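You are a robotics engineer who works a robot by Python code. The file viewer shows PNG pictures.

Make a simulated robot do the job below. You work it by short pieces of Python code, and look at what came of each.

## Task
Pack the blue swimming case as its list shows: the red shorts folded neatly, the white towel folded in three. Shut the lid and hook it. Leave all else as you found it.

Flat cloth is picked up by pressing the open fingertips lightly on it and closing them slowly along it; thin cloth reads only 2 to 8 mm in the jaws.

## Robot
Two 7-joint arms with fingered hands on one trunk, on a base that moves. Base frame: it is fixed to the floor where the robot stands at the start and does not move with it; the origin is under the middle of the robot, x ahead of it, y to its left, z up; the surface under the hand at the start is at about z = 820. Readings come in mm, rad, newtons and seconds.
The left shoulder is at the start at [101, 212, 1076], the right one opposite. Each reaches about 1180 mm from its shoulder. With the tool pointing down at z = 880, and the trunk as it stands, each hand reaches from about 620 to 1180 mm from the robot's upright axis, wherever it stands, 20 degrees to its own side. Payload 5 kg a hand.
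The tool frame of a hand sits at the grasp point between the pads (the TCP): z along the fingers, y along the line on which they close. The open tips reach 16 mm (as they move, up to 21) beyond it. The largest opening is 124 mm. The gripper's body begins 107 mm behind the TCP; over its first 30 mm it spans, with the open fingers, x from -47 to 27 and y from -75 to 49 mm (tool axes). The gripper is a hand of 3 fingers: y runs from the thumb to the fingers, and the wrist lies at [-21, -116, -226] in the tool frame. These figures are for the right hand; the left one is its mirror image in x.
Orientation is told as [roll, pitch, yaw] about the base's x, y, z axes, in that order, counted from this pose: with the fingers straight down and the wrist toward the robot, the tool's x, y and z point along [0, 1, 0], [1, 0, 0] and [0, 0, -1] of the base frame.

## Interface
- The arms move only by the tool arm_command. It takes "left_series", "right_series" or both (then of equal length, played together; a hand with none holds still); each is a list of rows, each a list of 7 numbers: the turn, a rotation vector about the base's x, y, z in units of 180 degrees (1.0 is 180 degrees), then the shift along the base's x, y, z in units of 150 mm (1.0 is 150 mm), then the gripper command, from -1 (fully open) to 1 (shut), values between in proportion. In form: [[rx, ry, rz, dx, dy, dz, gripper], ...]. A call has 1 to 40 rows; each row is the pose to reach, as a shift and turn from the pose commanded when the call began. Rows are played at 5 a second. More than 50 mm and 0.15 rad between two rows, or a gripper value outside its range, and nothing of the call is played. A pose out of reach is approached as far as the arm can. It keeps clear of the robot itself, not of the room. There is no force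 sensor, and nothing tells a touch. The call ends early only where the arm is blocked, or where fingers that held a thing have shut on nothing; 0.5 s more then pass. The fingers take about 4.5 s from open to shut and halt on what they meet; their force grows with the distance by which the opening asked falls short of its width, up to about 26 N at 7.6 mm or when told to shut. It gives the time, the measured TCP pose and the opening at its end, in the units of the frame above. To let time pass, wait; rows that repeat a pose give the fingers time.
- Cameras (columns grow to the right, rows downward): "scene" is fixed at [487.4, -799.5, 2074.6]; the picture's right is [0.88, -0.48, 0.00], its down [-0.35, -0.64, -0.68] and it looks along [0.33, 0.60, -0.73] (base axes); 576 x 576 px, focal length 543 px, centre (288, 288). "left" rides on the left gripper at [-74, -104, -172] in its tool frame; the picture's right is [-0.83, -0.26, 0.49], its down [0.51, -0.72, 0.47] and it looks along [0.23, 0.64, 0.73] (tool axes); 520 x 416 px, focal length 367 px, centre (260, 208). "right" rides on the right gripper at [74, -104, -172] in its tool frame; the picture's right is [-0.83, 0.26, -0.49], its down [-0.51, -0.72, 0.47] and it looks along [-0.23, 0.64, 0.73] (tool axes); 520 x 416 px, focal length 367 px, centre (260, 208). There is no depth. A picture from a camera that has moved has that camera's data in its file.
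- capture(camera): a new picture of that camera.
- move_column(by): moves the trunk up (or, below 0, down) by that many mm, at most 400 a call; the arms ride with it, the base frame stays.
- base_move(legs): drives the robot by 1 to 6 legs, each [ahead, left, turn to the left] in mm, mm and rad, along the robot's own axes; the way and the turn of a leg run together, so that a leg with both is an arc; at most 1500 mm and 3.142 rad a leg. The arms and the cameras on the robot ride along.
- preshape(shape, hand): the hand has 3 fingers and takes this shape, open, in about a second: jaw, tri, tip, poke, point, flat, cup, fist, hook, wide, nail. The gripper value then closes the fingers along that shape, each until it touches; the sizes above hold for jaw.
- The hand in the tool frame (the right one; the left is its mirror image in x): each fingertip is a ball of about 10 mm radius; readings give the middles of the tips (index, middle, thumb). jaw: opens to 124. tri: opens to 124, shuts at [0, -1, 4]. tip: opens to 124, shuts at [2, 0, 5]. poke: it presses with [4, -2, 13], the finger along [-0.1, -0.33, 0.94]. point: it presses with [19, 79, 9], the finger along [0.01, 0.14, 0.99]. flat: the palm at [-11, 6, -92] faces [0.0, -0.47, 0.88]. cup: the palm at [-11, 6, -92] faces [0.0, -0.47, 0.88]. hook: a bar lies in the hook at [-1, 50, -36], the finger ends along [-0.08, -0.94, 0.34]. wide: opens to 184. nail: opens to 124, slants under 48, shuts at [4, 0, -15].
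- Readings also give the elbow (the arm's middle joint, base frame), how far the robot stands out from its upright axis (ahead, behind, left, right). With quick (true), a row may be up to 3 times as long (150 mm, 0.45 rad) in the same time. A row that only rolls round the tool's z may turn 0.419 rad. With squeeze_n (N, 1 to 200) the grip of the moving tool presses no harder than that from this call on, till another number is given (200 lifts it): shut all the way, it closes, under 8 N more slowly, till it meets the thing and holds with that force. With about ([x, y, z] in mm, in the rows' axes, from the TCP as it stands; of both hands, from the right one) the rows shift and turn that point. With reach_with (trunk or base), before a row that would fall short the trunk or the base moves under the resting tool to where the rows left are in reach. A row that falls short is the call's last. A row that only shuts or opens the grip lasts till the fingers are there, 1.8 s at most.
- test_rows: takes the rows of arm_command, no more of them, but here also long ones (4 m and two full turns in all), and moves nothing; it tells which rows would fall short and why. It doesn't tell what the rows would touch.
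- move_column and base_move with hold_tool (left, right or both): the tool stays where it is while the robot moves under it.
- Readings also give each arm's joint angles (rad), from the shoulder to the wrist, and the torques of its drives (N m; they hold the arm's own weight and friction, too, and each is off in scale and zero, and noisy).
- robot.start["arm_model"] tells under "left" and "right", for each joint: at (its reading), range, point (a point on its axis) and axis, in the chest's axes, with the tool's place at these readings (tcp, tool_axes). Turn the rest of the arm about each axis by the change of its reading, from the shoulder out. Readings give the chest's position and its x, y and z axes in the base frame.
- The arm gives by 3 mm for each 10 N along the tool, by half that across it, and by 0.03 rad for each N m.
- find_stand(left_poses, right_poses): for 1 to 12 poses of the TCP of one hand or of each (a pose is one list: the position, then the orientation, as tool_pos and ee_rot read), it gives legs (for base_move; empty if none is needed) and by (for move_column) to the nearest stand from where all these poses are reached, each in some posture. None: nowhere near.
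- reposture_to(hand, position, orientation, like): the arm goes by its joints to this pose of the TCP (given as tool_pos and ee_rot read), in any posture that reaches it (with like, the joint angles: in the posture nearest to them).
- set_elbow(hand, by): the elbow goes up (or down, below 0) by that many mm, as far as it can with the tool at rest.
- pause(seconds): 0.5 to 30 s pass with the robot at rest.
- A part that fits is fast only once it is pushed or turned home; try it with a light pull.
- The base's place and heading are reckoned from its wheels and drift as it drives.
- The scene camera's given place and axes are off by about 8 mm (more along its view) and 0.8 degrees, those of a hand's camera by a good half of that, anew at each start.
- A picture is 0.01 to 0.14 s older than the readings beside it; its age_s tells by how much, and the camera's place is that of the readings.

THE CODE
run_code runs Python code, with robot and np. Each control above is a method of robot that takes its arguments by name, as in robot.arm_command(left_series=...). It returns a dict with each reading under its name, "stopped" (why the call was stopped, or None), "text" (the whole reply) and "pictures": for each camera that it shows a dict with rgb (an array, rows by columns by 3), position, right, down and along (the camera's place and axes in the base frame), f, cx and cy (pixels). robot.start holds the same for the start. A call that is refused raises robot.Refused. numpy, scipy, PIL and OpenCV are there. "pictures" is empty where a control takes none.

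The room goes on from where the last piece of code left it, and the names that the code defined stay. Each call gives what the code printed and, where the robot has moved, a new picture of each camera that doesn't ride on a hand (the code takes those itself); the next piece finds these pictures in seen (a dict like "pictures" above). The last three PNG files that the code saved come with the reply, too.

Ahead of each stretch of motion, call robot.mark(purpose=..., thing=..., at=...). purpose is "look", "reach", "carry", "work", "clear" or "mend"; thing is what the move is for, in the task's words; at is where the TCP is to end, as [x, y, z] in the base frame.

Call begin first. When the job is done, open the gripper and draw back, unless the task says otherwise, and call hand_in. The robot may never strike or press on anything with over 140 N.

Request:
begin()

```text
The code runs in /workdir/runs/start0.
time: 0.0
left_tool_pos: [468.6, 623.6, 953.5]
left_ee_rot: [0.009, 0.0, -0.005]
left_finger_gap: 123.7
left_shape: jaw
left_fingertips: [[-9.2, 70.5, 3.4], [16.4, 70.3, 5.0], [1.0, -72.3, 1.8]]
left_joint angles: [0.173, 1.058, 1.145, 2.128, 1.37, -1.669, 0.073]
left_joint torques: [6.14, 26.25, 16.18, 1.63, 0.29, 1.53, 0.48]
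left_elbow: [22.1, 645.1, 884.9]
right_tool_pos: [678.7, 129.9, 991.9]
right_ee_rot: [-0.002, 0.003, 0.007]
right_finger_gap: 123.7
right_shape: jaw
right_fingertips: [[9.7, 71.5, 4.2], [-16.0, 71.7, 5.3], [0.1, -71.8, 2.1]]
right_joint angles: [2.398, 0.328, -1.454, 1.941, 1.154, -1.684, 1.557]
right_joint torques: [60.97, -1.63, 21.01, -3.2, -1.6, 0.19, 0.37]
right_elbow: [557.0, -332.1, 1166.1]
trunk travel left (down, up): [-264.0, 299.0]
robot x, y, heading: [1.1, -1.4, 0.006]
stands out: [780.0, 300.0, 740.0, 400.0]
chest position: [85.2, -0.0, 1087.5]
chest axes: [[0.8019, -0.0001, -0.5974], [0.0001, 1.0, 0.0], [0.5974, -0.0001, 0.8019]]
at 0 s; pictures: scene
```

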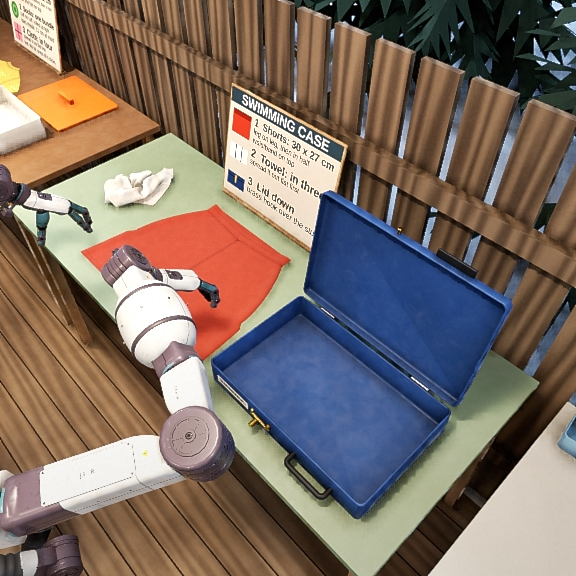

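```python
from PIL import Image
import cv2, json
print({k:v for k,v in robot.start.items() if k not in('pictures','text')})
P={}
for c in ['scene','left','right']:
    r=robot.capture(camera=c)
    P[c]=r['pictures'][c]
    print(c,{k:v for k,v in P[c].items() if k!='rgb'})
im=Image.fromarray(P['scene']['rgb'])
im.crop((200,70,370,260)).resize((1020,1140),Image.LANCZOS).save('a.png')
Image.fromarray(P['left']['rgb']).resize((1040,832),Image.LANCZOS).save('l.png')
Image.fromarray(P['right']['rgb']).resize((1040,832),Image.LANCZOS).save('r.png')
```

```text
{'stopped': None, 'time': 0.0, 'left_tool_pos': [468.6, 623.6, 953.5], 'left_ee_rot': [0.009, 0.0, -0.005], 'left_finger_gap': 123.7, 'left_shape': 'jaw', 'left_fingertips': [[-9.2, 70.5, 3.4], [16.4, 70.3, 5.0], [1.0, -72.3, 1.8]], 'left_joint angles': [0.173, 1.058, 1.145, 2.128, 1.37, -1.669, 0.073], 'left_joint torques': [6.14, 26.25, 16.18, 1.63, 0.29, 1.53, 0.48], 'left_elbow': [22.1, 645.1, 884.9], 'right_tool_pos': [678.7, 129.9, 991.9], 'right_ee_rot': [-0.002, 0.003, 0.007], 'right_finger_gap': 123.7, 'right_shape': 'jaw', 'right_fingertips': [[9.7, 71.5, 4.2], [-16.0, 71.7, 5.3], [0.1, -71.8, 2.1]], 'right_joint angles': [2.398, 0.328, -1.454, 1.941, 1.154, -1.684, 1.557], 'right_joint torques': [60.97, -1.63, 21.01, -3.2, -1.6, 0.19, 0.37], 'right_elbow': [557.0, -332.1, 1166.1], 'trunk travel left (down, up)': [-264.0, 299.0], 'robot x, y, heading': [1.1, -1.4, 0.006], 'stands out': [780.0, 300.0, 740.0, 400.0], 'chest position': [85.2, -0.0, 1087.5], 'chest axes': [[0.8019, -0.0001, -0.5974], [0.0001, 1.0, 0.0], [0.5974, -0.0001, 0.8019]], 'arm_model': {'left': {'at': [0.17244, 1.05819, 1.14424, 2.12773, 1.36939, -1.66836, 0.07261], 'range': [[-1.15192, 2.96706], [-0.40143, 2.56563], [-2.56563, 2.56563],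 [0.03491, 2.51327], [-2.86234, 2.86234], [-2.00713, 2.00713], [-3.00197, 3.00197]], 'point': [[20.0, 128.0, 0.0], [20.0, 211.7, 0.0], [32.1, 336.8, -69.4], [70.0, 644.7, -200.6], [104.0, 668.2, -60.7], [159.9, 643.7, 233.3], [212.6, 643.9, 217.8]], 'axis': [[0.0, -1.0, 0.0], [0.9852, 0.0, 0.1716], [-0.0842, -0.8714, 0.4832], [0.9587, -0.203, -0.199], [-0.186, 0.0816, -0.9792], [-0.0189, -0.9967, -0.0795], [-0.9596, -0.0042, 0.2815]], 'slides': [False, False, False, False, False, False, False], 'tcp': [387.4, 623.8, 121.3], 'tool_axes': [[-0.0015, 1.0, 0.0099], [0.8023, -0.0047, 0.5969], [0.5969, 0.0088, -0.8022]]}, 'right': {'at': [2.39843, 0.3276, -1.45421, 1.94081, 1.15454, -1.68494, 1.55683], 'range': [[-1.15192, 2.96706], [-0.40143, 2.56563], [-2.56563, 2.56563], [0.03491, 2.51327], [-2.86234, 2.86234], [-2.00713, 2.00713], [-3.00197, 3.00197]], 'point': [[20.0, -127.9, 0.0], [20.0, -211.7, 0.0], [111.9, -257.9, 100.1], [331.2, -331.9, 344.8], [338.8, -190.1, 378.0], [305.8, 108.1, 390.2], [358.6, 108.2, 374.6]], 'axis': [[0.0, -1.0, 0.0], [0.7363, 0.0, -0.6767], [0.6407, -0.3218, 0.6971], [-0.7566, -0.1101, 0.6445], [-0.1098, 0.9931, 0.0407], [0.2835, -0.008, 0.9589], [0.959, 0.0029, -0.2835]], 'slides': [False, False, False, False, False, False, False], 'tcp': [533.0, 129.9, 277.8], 'tool_axes': [[-0.0045, 1.0, -0.0049], [0.8035, 0.0066, 0.5952], [0.5952, -0.0013, -0.8035]]}}}
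scene {'position': array([ 487.4, -799.5, 2074.6]), 'right': array([ 0.876 , -0.4822,  0.    ]), 'down': array([-0.352 , -0.6394, -0.6836]), 'along': array([ 0.3296,  0.5988, -0.7299]), 'f': 543.4, 'cx': 288.0, 'cy': 288.0, 'age_s': 0.129}
left {'position': array([ 364. ,  549.4, 1124.4]), 'right': array([-0.2655, -0.8234, -0.5016]), 'down': array([-0.7189,  0.5157, -0.4661]), 'along': array([ 0.6424,  0.2368, -0.7288]), 'f': 366.7, 'cx': 260.0, 'cy': 208.0, 'age_s': 0.024}
right {'position': array([ 575.2,  202.7, 1163. ]), 'right': array([ 0.268 , -0.8287,  0.4915]), 'down': array([-0.7189, -0.5116, -0.4706]), 'along': array([ 0.6414, -0.2272, -0.7329]), 'f': 366.7, 'cx': 260.0, 'cy': 208.0, 'age_s': 0.016}
at 0 s; pictures: a.png, l.png, r.png
```

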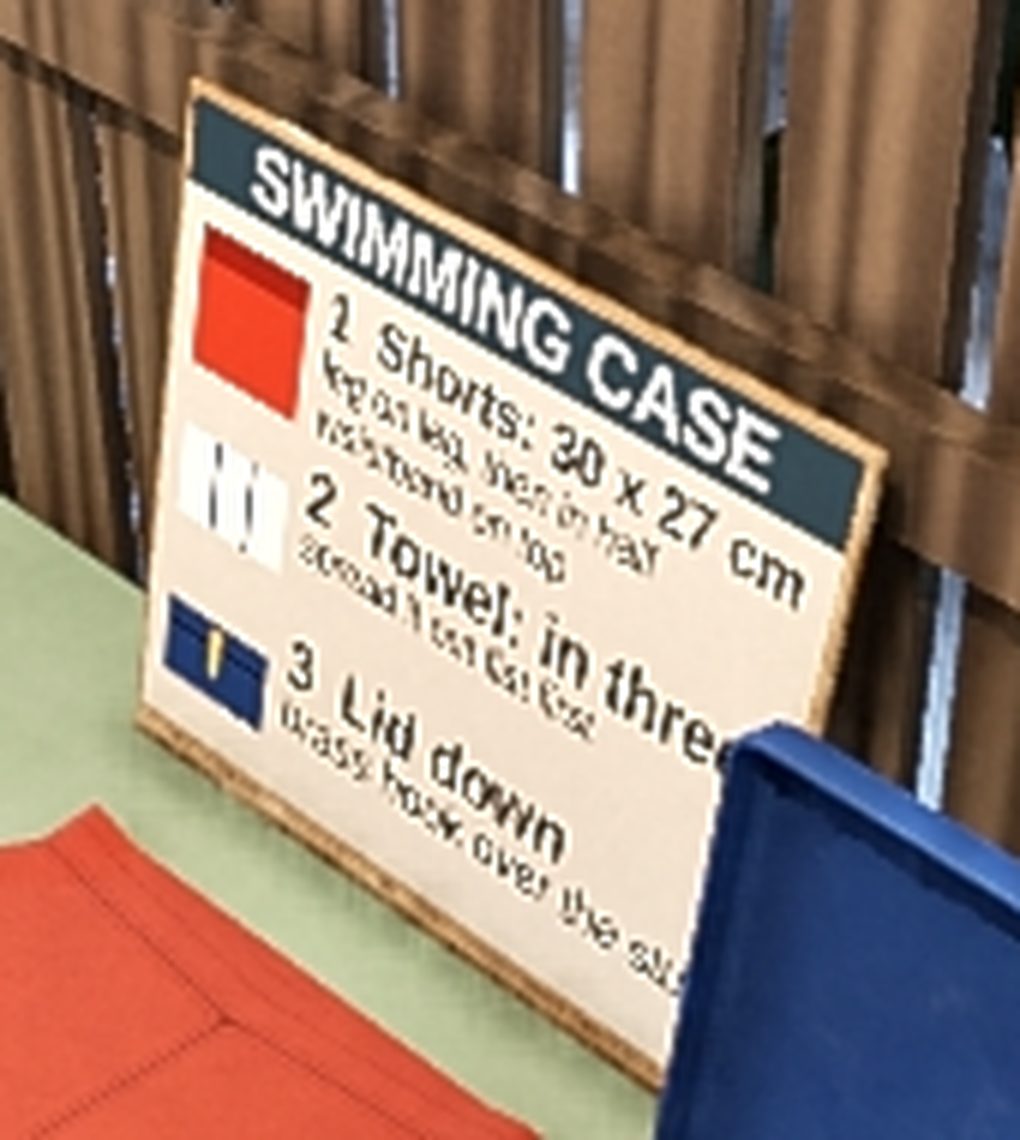

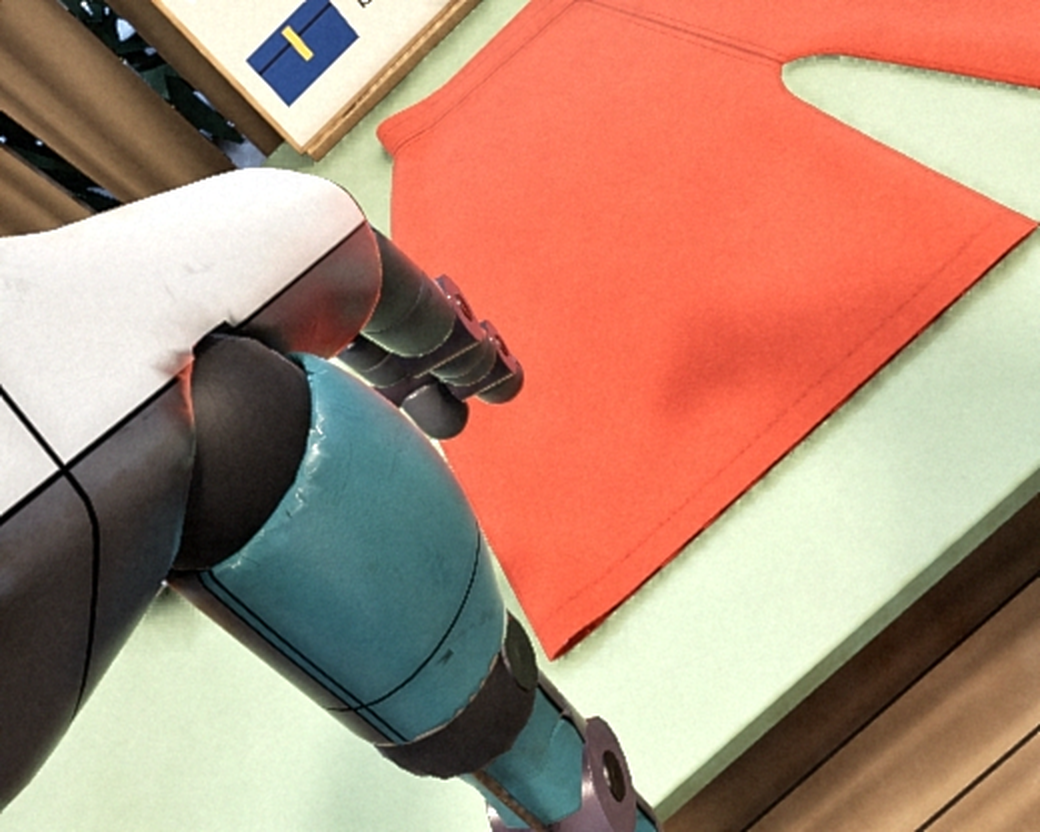

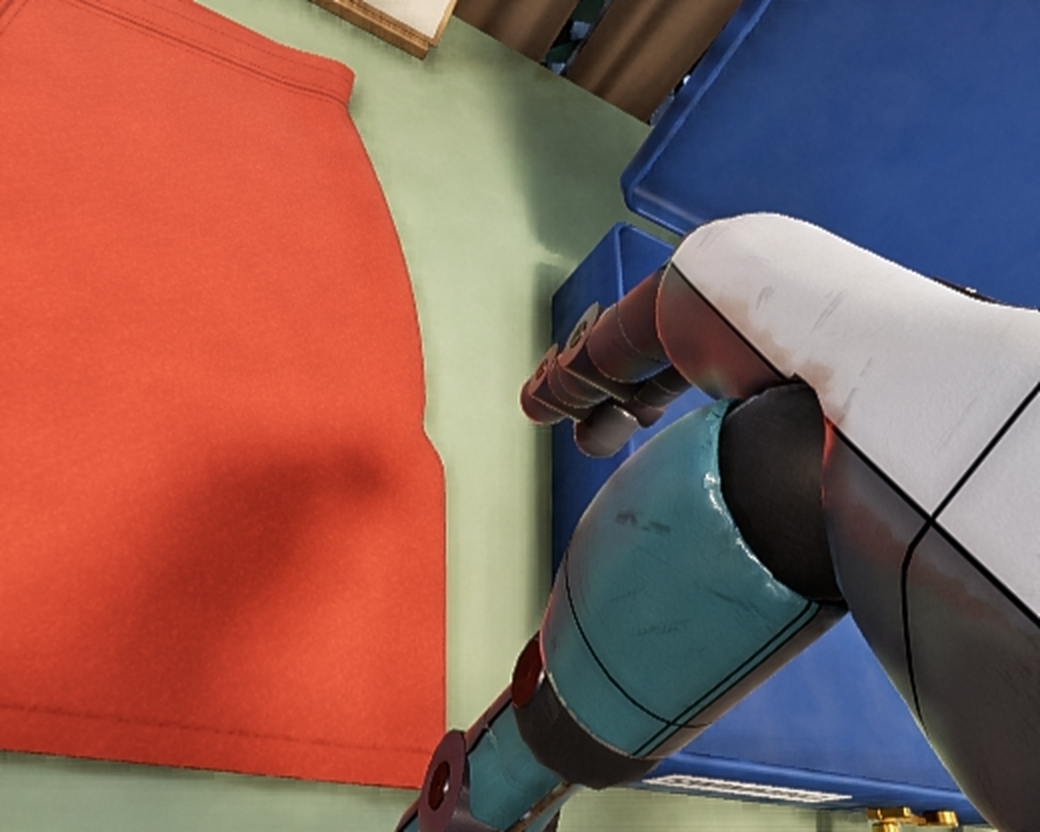

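```python
from scipy.spatial.transform import Rotation as Rot
from PIL import ImageDraw
def proj(p,X):
    X=np.asarray(X,float); d=X-p['position']
    z=d@p['along']
    return np.stack([p['cx']+p['f']*(d@p['right'])/z, p['cy']+p['f']*(d@p['down'])/z],-1), z
def ray(p,u,v):
    d=p['along']+(u-p['cx'])/p['f']*p['right']+(v-p['cy'])/p['f']*p['down']
    return d/np.linalg.norm(d)
def hit(p,u,v,z=820):
    d=ray(p,u,v); t=(z-p['position'][2])/d[2]
    return p['position']+t*d
def tri(*obs):
    A=np.zeros((3,3));b=np.zeros(3)
    for p,u,v in obs:
        d=ray(p,u,v);M=np.eye(3)-np.outer(d,d);A+=M;b+=M@p['position']
    X=np.linalg.solve(A,b)
    res=[np.linalg.norm(np.cross(X-p['position'],ray(p,u,v))) for p,u,v in obs]
    return X,np.round(res,1)
def ortho(p,xr=(380,1150),yr=(-650,1100),z=820,s=1.0,grid=100,name=None):
    # picture: up = +x, left = +y
    H=int((xr[1]-xr[0])*s);W=int((yr[1]-yr[0])*s)
    xs=xr[1]-(np.arange(H)+.5)/s; ys=yr[1]-(np.arange(W)+.5)/s
    X=np.stack([*np.meshgrid(xs,ys,indexing='ij'),np.full((H,W),float(z))],-1)
    uv,dd=proj(p,X)
    uv[dd<=0]=-10
    o=cv2.remap(np.ascontiguousarray(p['rgb']),(uv[...,0]-.5).astype(np.float32),(uv[...,1]-.5).astype(np.float32),cv2.INTER_CUBIC)
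    im=Image.fromarray(o)
    if grid:
        d=ImageDraw.Draw(im,'RGBA')
        for x in range(int(np.ceil(xr[0]/grid))*grid,int(xr[1]),grid):
            r=(xr[1]-x)*s; d.line([(0,r),(W,r)],fill=(0,0,0,70)); d.text((2,r),str(x),fill=(255,255,0))
        for y in range(int(np.ceil(yr[0]/grid))*grid,int(yr[1]),grid):
            c=(yr[1]-y)*s; d.line([(c,0),(c,H)],fill=(0,0,0,70)); d.text((c+2,2),str(y),fill=(255,255,0))
    if name: im.save(name)
    return im
def crop(p,box,k,name=None):
    im=Image.fromarray(p['rgb']).crop(box); im=im.resize((int(im.width*k),int(im.height*k)),Image.LANCZOS)
    if name: im.save(name)
    return im
ortho(P['scene'],(300,1200),(-750,1200),s=0.8,name='a.png')
ortho(P['left'],(380,1100),(-100,900),s=1,name='l.png')
ortho(P['right'],(380,1100),(-300,700),s=1,name='r.png')
```

```text
at 0 s; pictures: a.png, l.png, r.png
```

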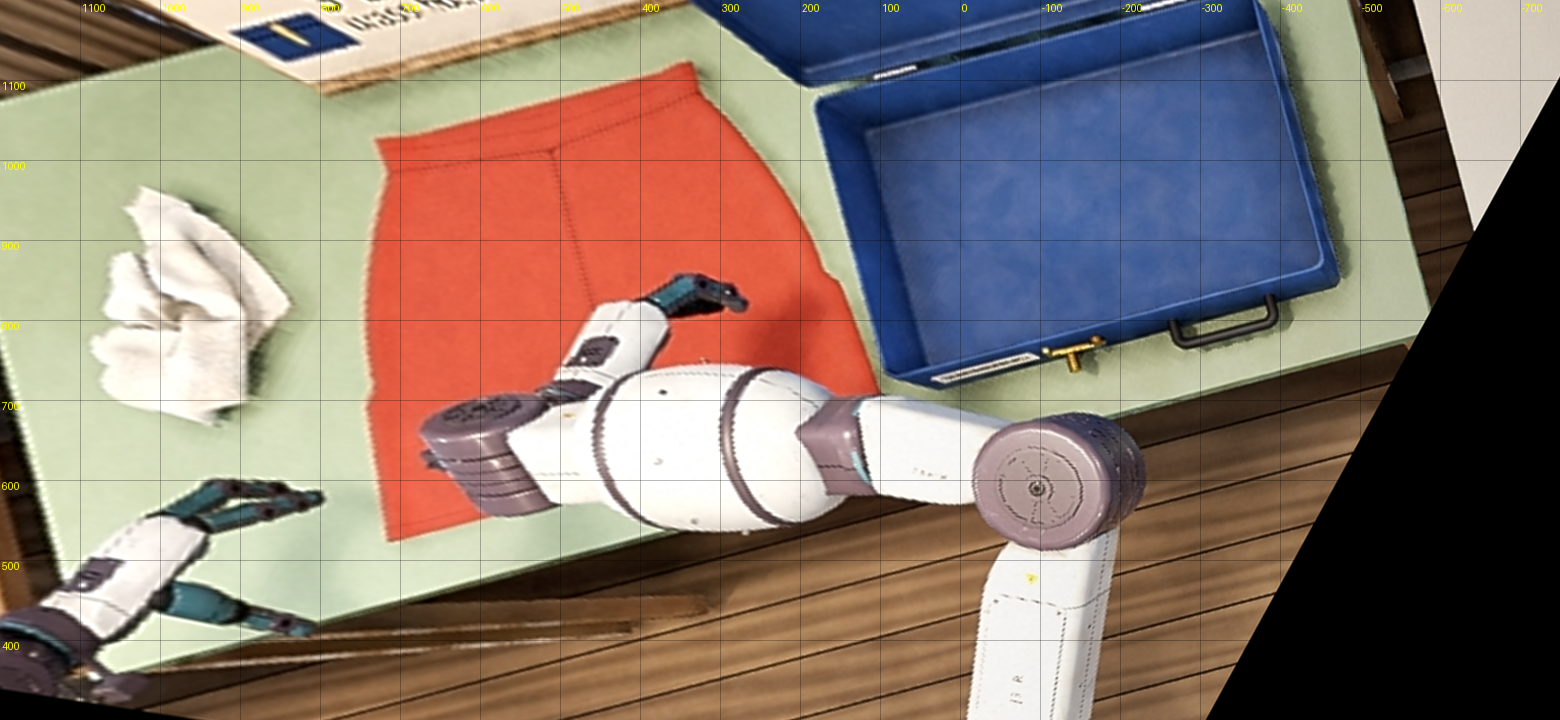

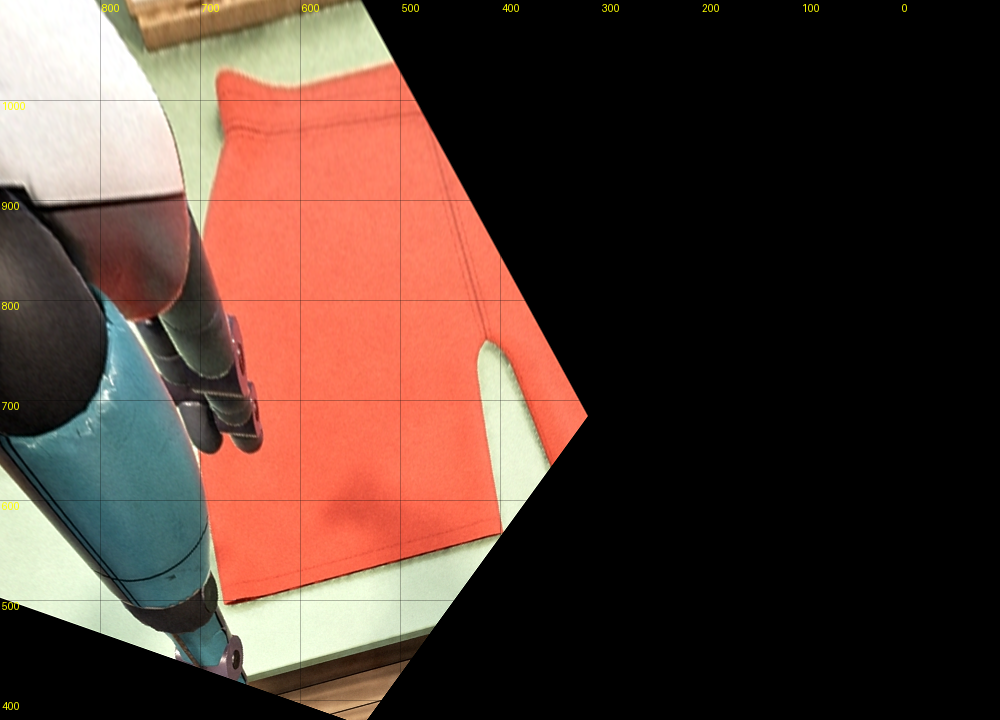

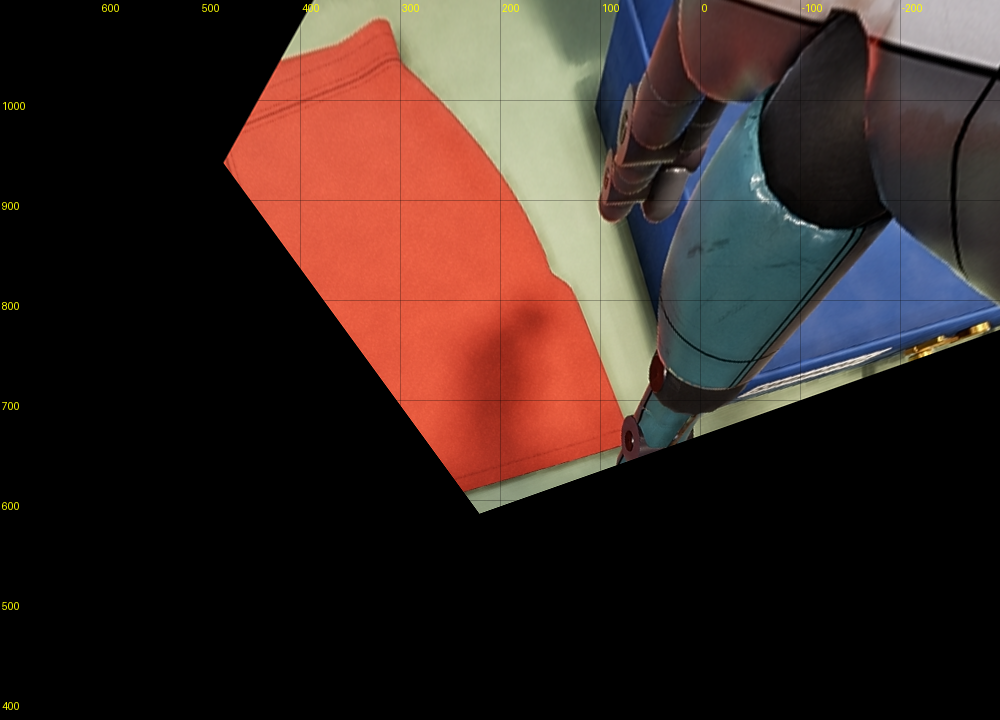

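```python
S0=P['scene']
R0=np.array([[0,1,0],[1,0,0],[0,0,-1.]]).T
def toolR(rpy): return Rot.from_euler('xyz',rpy).as_matrix()@R0
st=robot.start
for h in ['left','right']:
    R=toolR(st[h+'_ee_rot']);T=np.array(st[h+'_tool_pos'])
    for t in st[h+'_fingertips']:
        X=T+R@np.array(t); print(h,X.round(1),proj(S0,X)[0].round(1))
crop(S0,(0,120,200,320),6,'a.png')
crop(S0,(150,180,350,380),6,'l.png')
crop(S0,(190,330,390,530),6,'r.png')
```

```text
left [539.1 614.1 950. ] [ 82.7 238.6]
left [539.  639.7 948.6] [ 80.7 234.1]
left [396.3 625.  951.7] [ 34.4 251.2]
right [750.1 140.1 987.5] [204.  306.8]
right [750.5 114.4 986.4] [208.  313.5]
right [606.9 129.5 990. ] [153.5 329.3]
at 0 s; pictures: a.png, l.png, r.png
```

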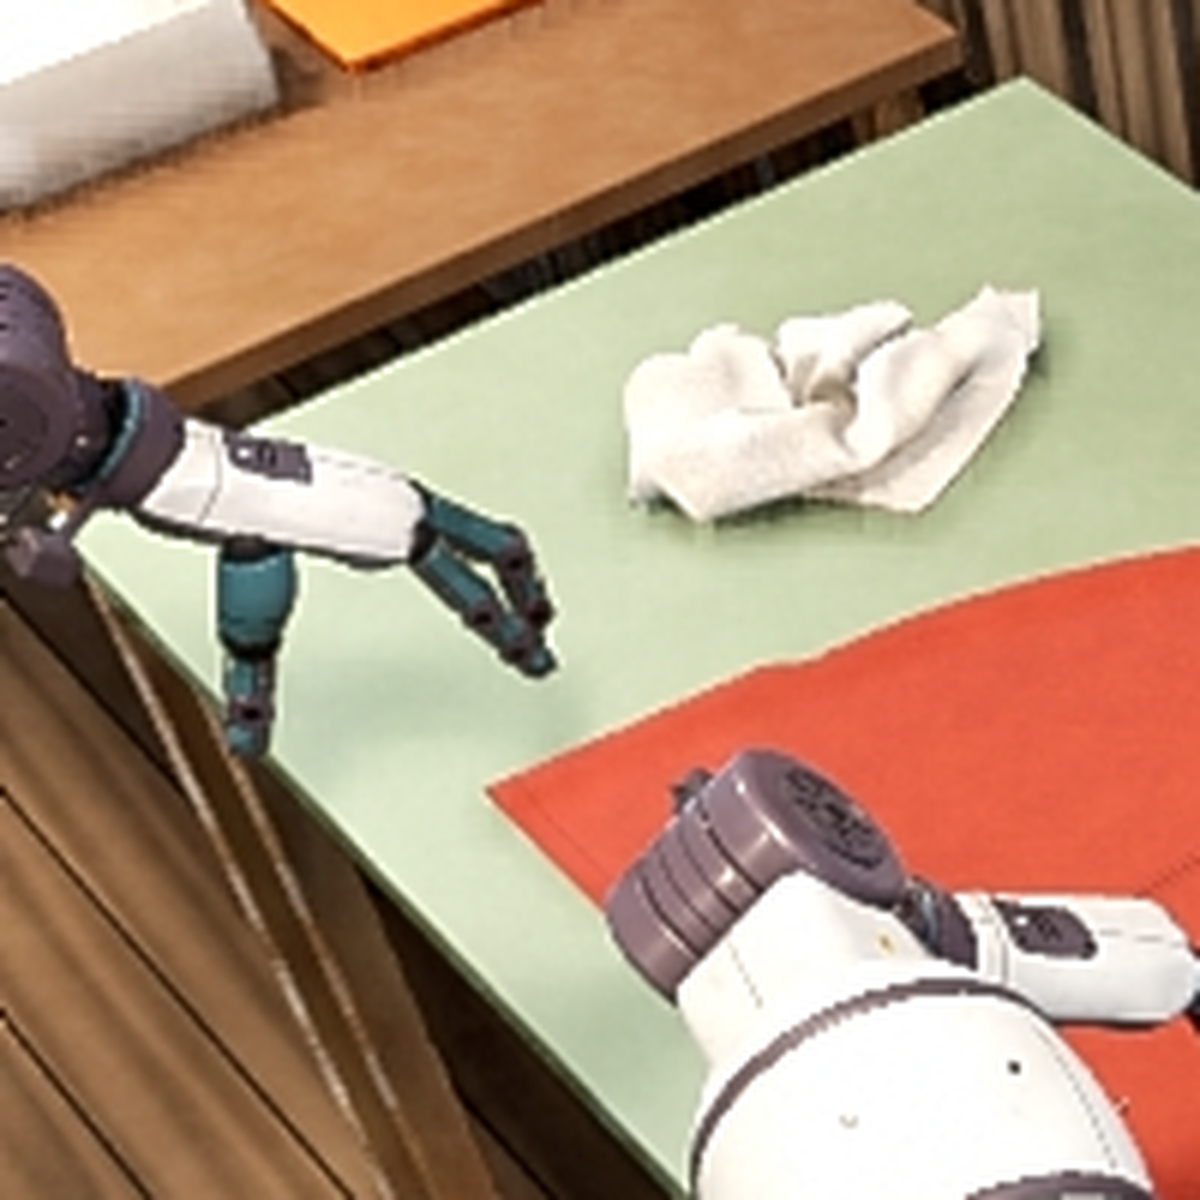

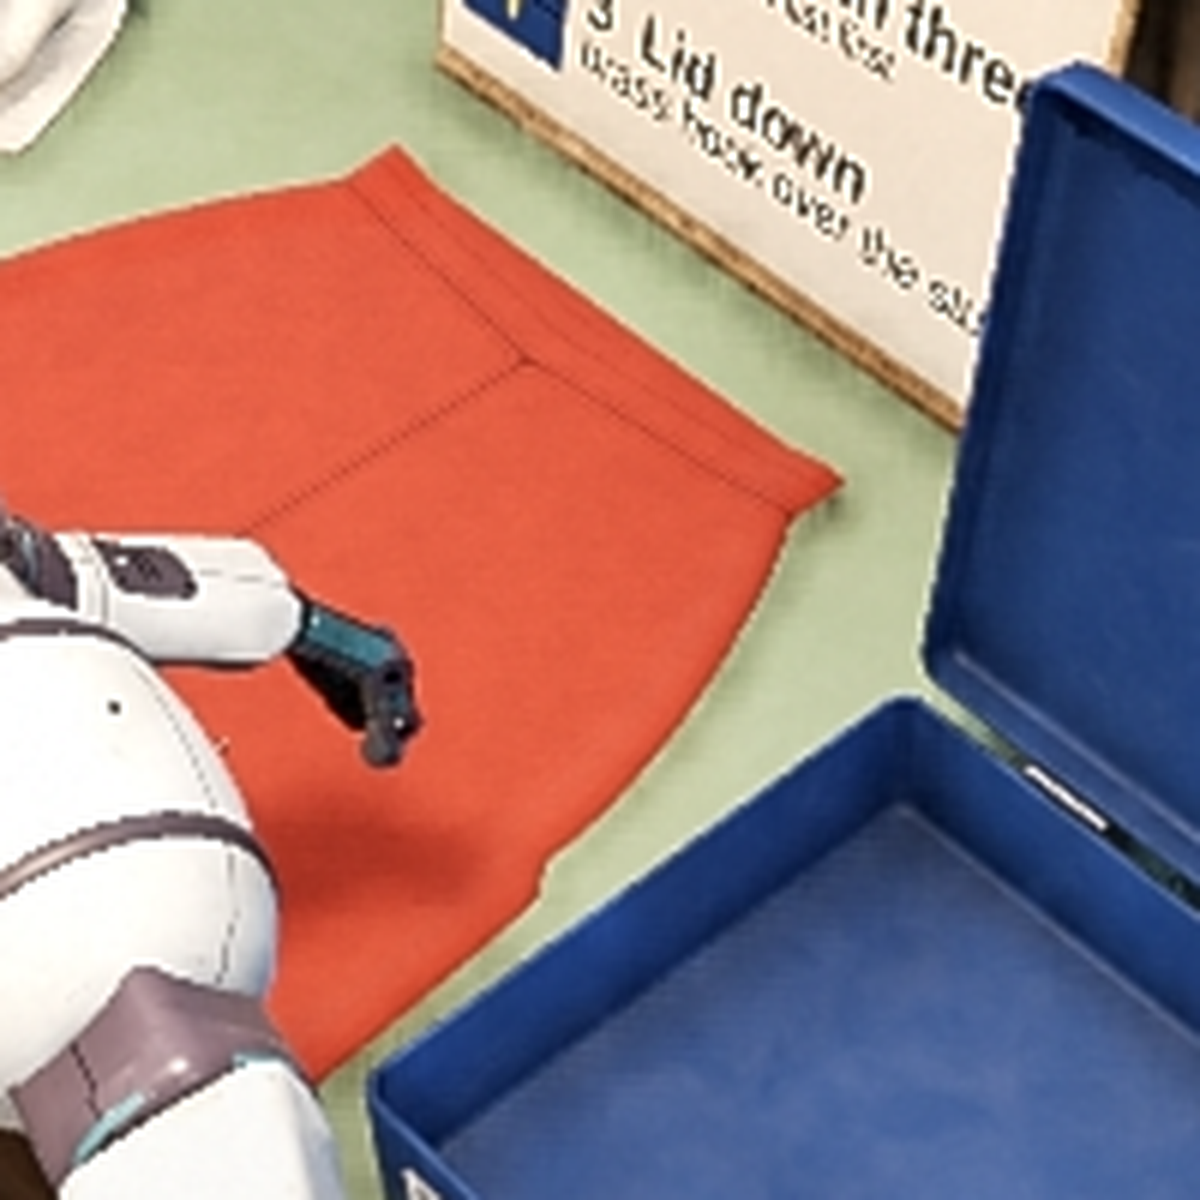

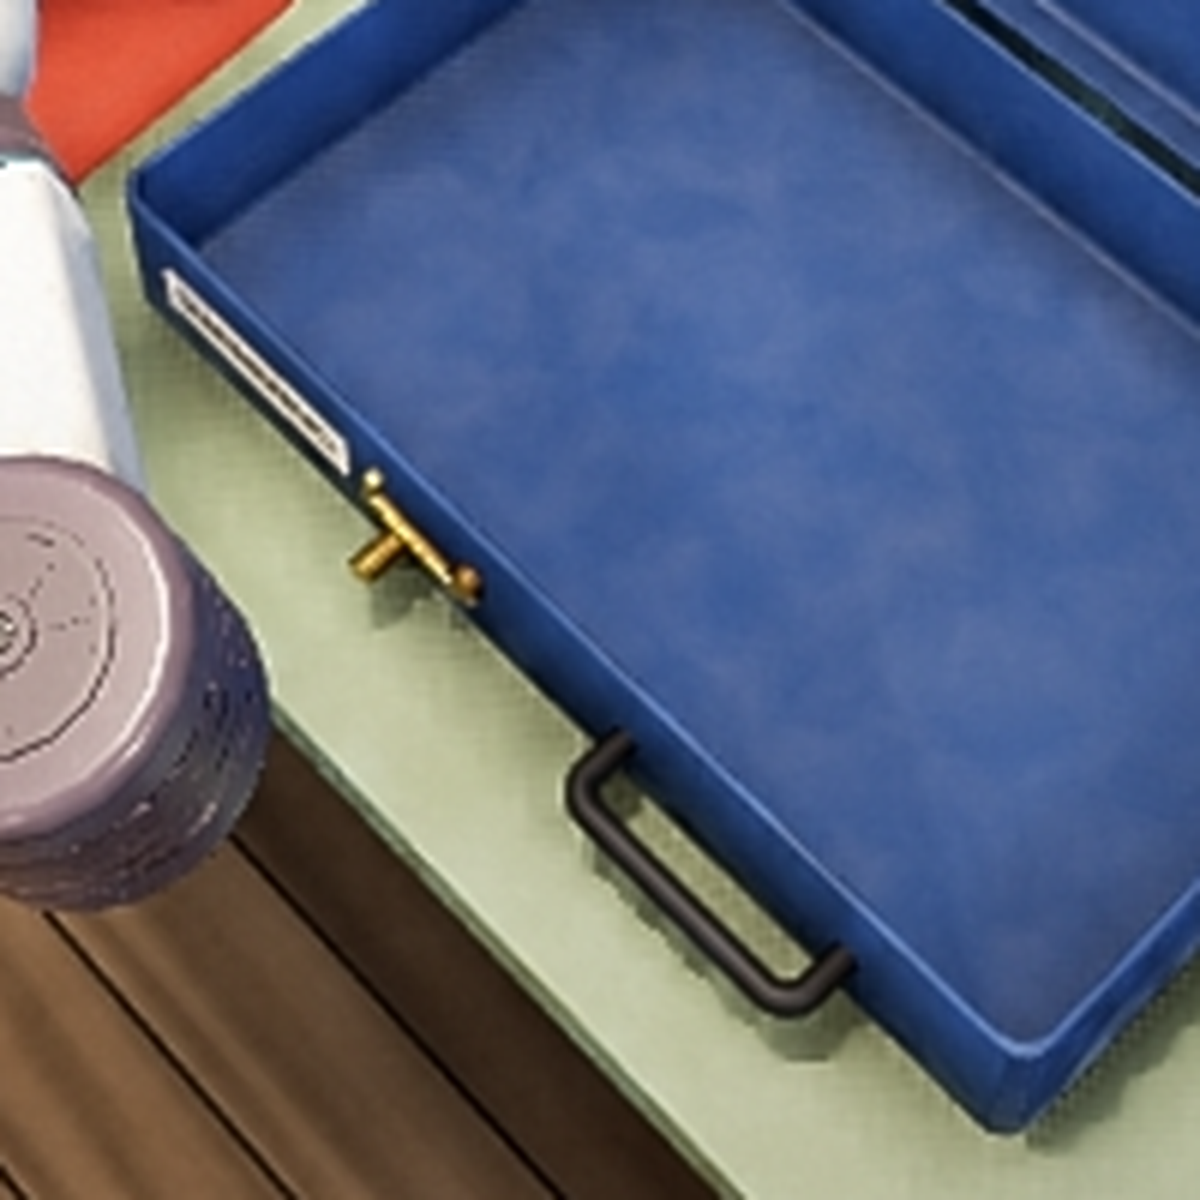

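```python
from scipy.optimize import least_squares
def adj(p,c):
    # c: 6 numbers, shift (mm) and turn (rad) in the camera's own axes
    B=np.stack([p['right'],p['down'],p['along']],1)
    U,_,Vt=np.linalg.svd(B);B=U@Vt
    B2=B@Rot.from_rotvec(c[3:]).as_matrix()
    q=dict(p);q['position']=p['position']+B@c[:3];q['right'],q['down'],q['along']=B2.T
    return q
def tips(r,h):
    R=toolR(r[h+'_ee_rot']);T=np.array(r[h+'_tool_pos'])
    return np.array([T+R@np.array(t) for t in r[h+'_fingertips']])
TL=tips(st,'left');TR=tips(st,'right')
print(proj(P['left'],TL)[0]*2,proj(P['right'],TR)[0]*2)
known=[('scene',P['scene'],TL[0],(89.8,229.8),1.0),('scene',P['scene'],TL[2],(41.3,242.5),1.0),('scene',P['scene'],TR[1],(213.9,304.2),1.0),
 ('left',P['left'],TL[1],(437/2,408/2),3.),('right',P['right'],TR[1],(603/2,428/2),3.)]
pts={ # name: (z prior, sigma, observations)
 'hemL':(822,2,[('scene',P['scene'],(81.2,252.0)),('left',P['left'],(276.5,329.5))]),
 'waistL':(832,15,[('scene',P['scene'],(215.8,203.8)),('left',P['left'],(189,64))]),
 'waistR':(832,15,[('scene',P['scene'],(290.8,260.3)),('right',P['right'],(176.5,34))]),
 'notchR':(824,3,[('scene',P['scene'],(240.8,323.7)),('right',P['right'],(212.5,214))]),
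 'board':(820,2,[('scene',P['scene'],(223,190.8)),('left',P['left'],(156.5,80))]),
 'rimBL':(900,50,[('scene',P['scene'],(300.8,296.7)),('right',P['right'],(310,112.5))]),
}
def bundle(known,pts,verbose=True):
    names=list(pts)
    def unpack(x): return {'scene':x[:6],'left':x[6:12],'right':x[12:18]},x[18:].reshape(-1,3)
    def res(x):
        C,X=unpack(x);r=[]
        r+=list(C['scene'][:3]/[6,6,10])+list(C['scene'][3:]/0.012)
        for h in['left','right']: r+=list(C[h][:3]/4)+list(C[h][3:]/0.007)
        for c,p,Xk,uv,s in known: r+=list((proj(adj(p,C[c]),Xk)[0]-uv)/s)
        for n,Xi in zip(names,X):
            z,s,obs=pts[n]; r.append((Xi[2]-z)/s)
            for c,p,uv in obs: r+=list((proj(adj(p,C[c]),Xi)[0]-uv)/(0.8 if c=='scene' else 2))
        return np.array(r)
    x0=np.concatenate([np.zeros(18)]+[hit(pts[n][2][-1][1],*pts[n][2][-1][2],pts[n][0]) for n in names])
    o=least_squares(res,x0,x_scale=np.r_[[5,5,5,.01,.01,.01]*3,np.ones(3*len(names))*5])
    C,X=unpack(o.x)
    if verbose:
        print('cost',o.cost)
        for c in C: print(c,C[c][:3].round(1),np.degrees(C[c][3:]).round(2))
        for n,Xi in zip(names,X): print(n,Xi.round(1),[ (proj(adj(p,C[c]),Xi)[0]-uv).round(1).tolist() for c,p,uv in pts[n][2]])
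        for c,p,Xk,uv,s in known: print(c,(proj(adj(p,C[c]),Xk)[0]-uv).round(1))
    return C
CAL=bundle(known,pts)
S=adj(P['scene'],CAL['scene'])
ortho(S,(300,1300),(-750,1200),s=0.8,name='a.png')
crop(S0,(290,170,550,430),4.5,'l.png')
```

```text
[[484.71230769 383.73775657]
 [428.57002934 423.52765141]
 [590.5008978  845.06169563]] [[555.90274508 384.05060016]
 [613.43921752 422.32712431]
 [448.95778537 846.3125881 ]]
cost 3.5832983979373685
scene [-1.1  3.6 -2.8] [-0.73 -0.57 -0.25]
left [-2.4  3.4  1. ] [-0.28  0.    0.  ]
right [ 2.5 -1.5  0.5] [0.01 0.18 0.01]
hemL [492.  677.4 822. ] [[-0.1, 0.2], [-0.3, -0.2]]
waistL [980.2 678.5 836.8] [[0.0, 0.1], [-0.3, 0.0]]
waistR [1087.6  312.   821.4] [[-0.1, -0.3], [0.3, 0.4]]
notchR [830.4 145.8 824. ] [[-0.0, 0.1], [0.0, -0.2]]
board [1041.7  758.3  820.3] [[0.1, -0.2], [0.9, 0.7]]
rimBL [1004.7   97.9  897.5] [[-0.0, 0.0], [0.0, -0.1]]
scene [-0.3  0. ]
scene [ 0.3 -0.2]
scene [0.1 0.5]
left [-1.   1.2]
right [ 0.6 -0.7]
at 0 s; pictures: a.png, l.png
```

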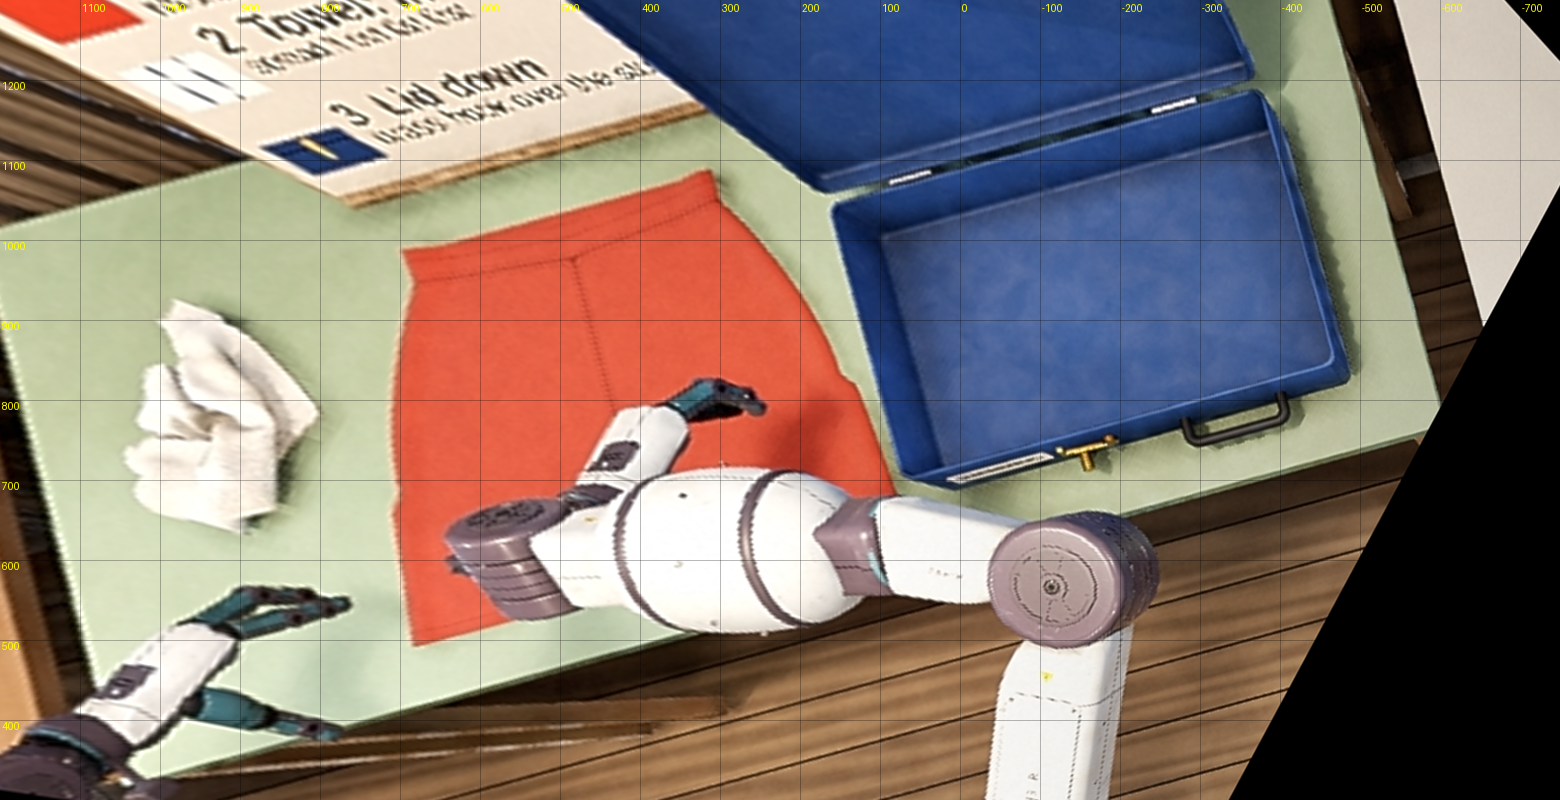

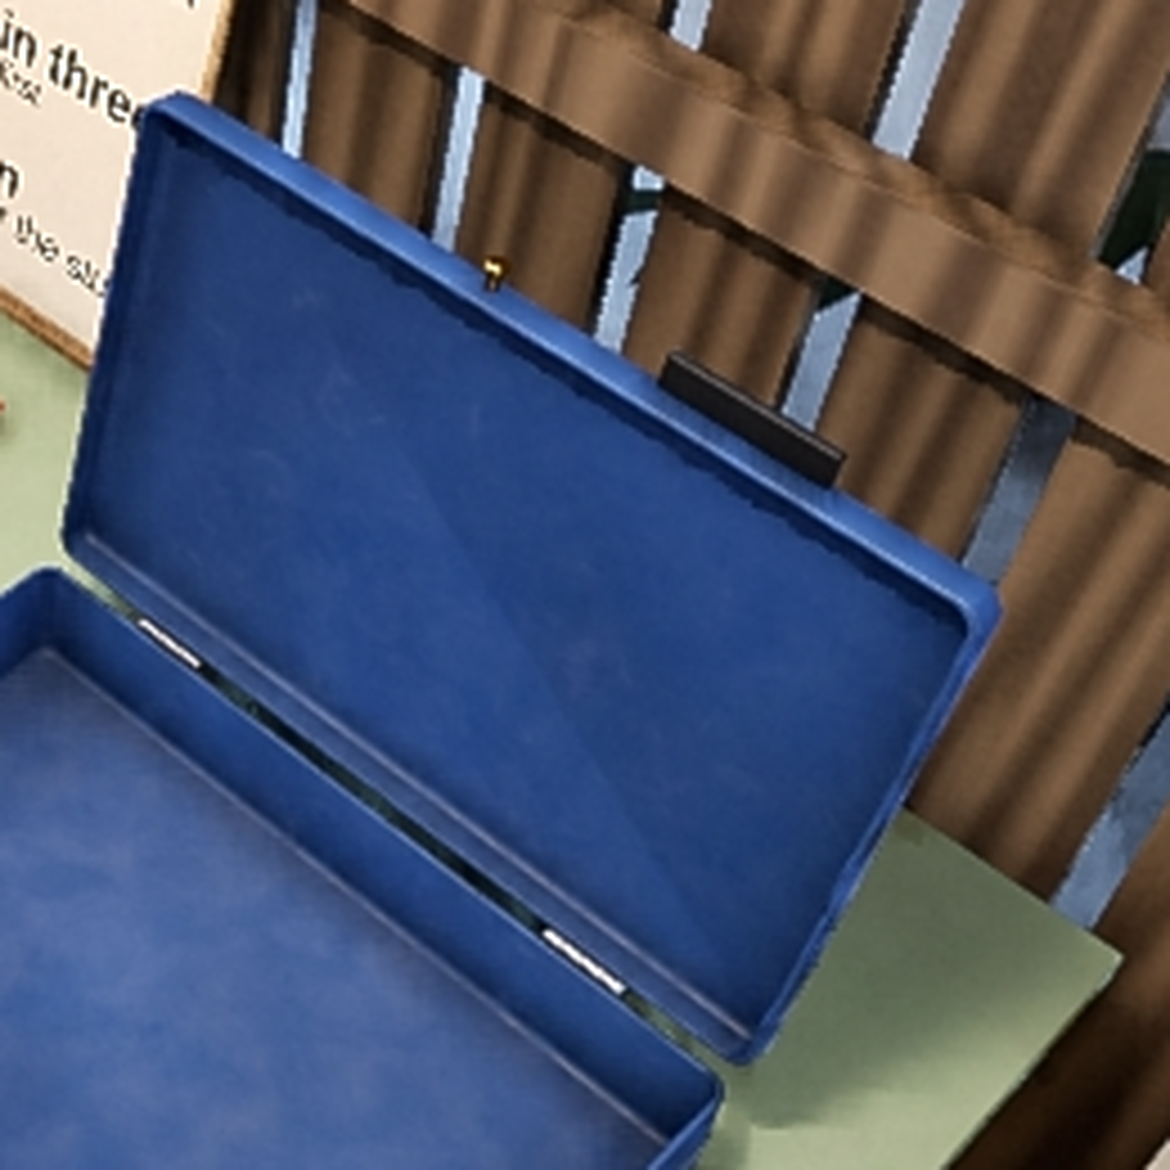

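```python
TH=np.radians(14.6)
RT=Rot.from_euler('z',TH).as_matrix()
def W(u,v,z=820.): return RT@np.array([u,v,z],float)
def T(X): return np.asarray(X)@RT
def tcam(p):
    q=dict(p)
    for k in['position','right','down','along']: q[k]=T(p[k])
    return q
def cal(c,p): return tcam(adj(p,CAL[c]))
def cap(c): return cal(c,robot.capture(camera=c)['pictures'][c])
S=cal('scene',P['scene']);L0=cal('left',P['left']);Rr0=cal('right',P['right'])
ortho(S,(500,1350),(-850,1050),s=0.85,name='a.png')
ims=[np.array(ortho(q,(550,1200),(-200,600),z=822,s=1.5,grid=50)) for q in (L0,Rr0)]
Image.fromarray(np.maximum(*ims)).save('l.png')
for n,uv,z in [('rimBL',(300.8,296.7),897),('rimFL',(190+130/6,330+183/6),897),('rimFR',(190+1025/6,330+1052/6),897),('rimBR',(290+720/4.5,170+1090/4.5),897),('botFR',(190+1000/6,330+1133/6),820),('botFL',(190+148/6,330+300/6),820),('inBL',(150+903/6,180+808/6),826)]:
    print(n,hit(S,*uv,z).round(0))
```

```text
rimBL [ 997. -158.  897.]
rimFL [ 673. -160.  897.]
rimFR [ 678. -678.  897.]
rimBR [1003. -675.  897.]
botFR [ 675. -677.  820.]
botFL [ 667. -168.  820.]
inBL [ 991. -164.  826.]
at 0 s; pictures: a.png, l.png
```

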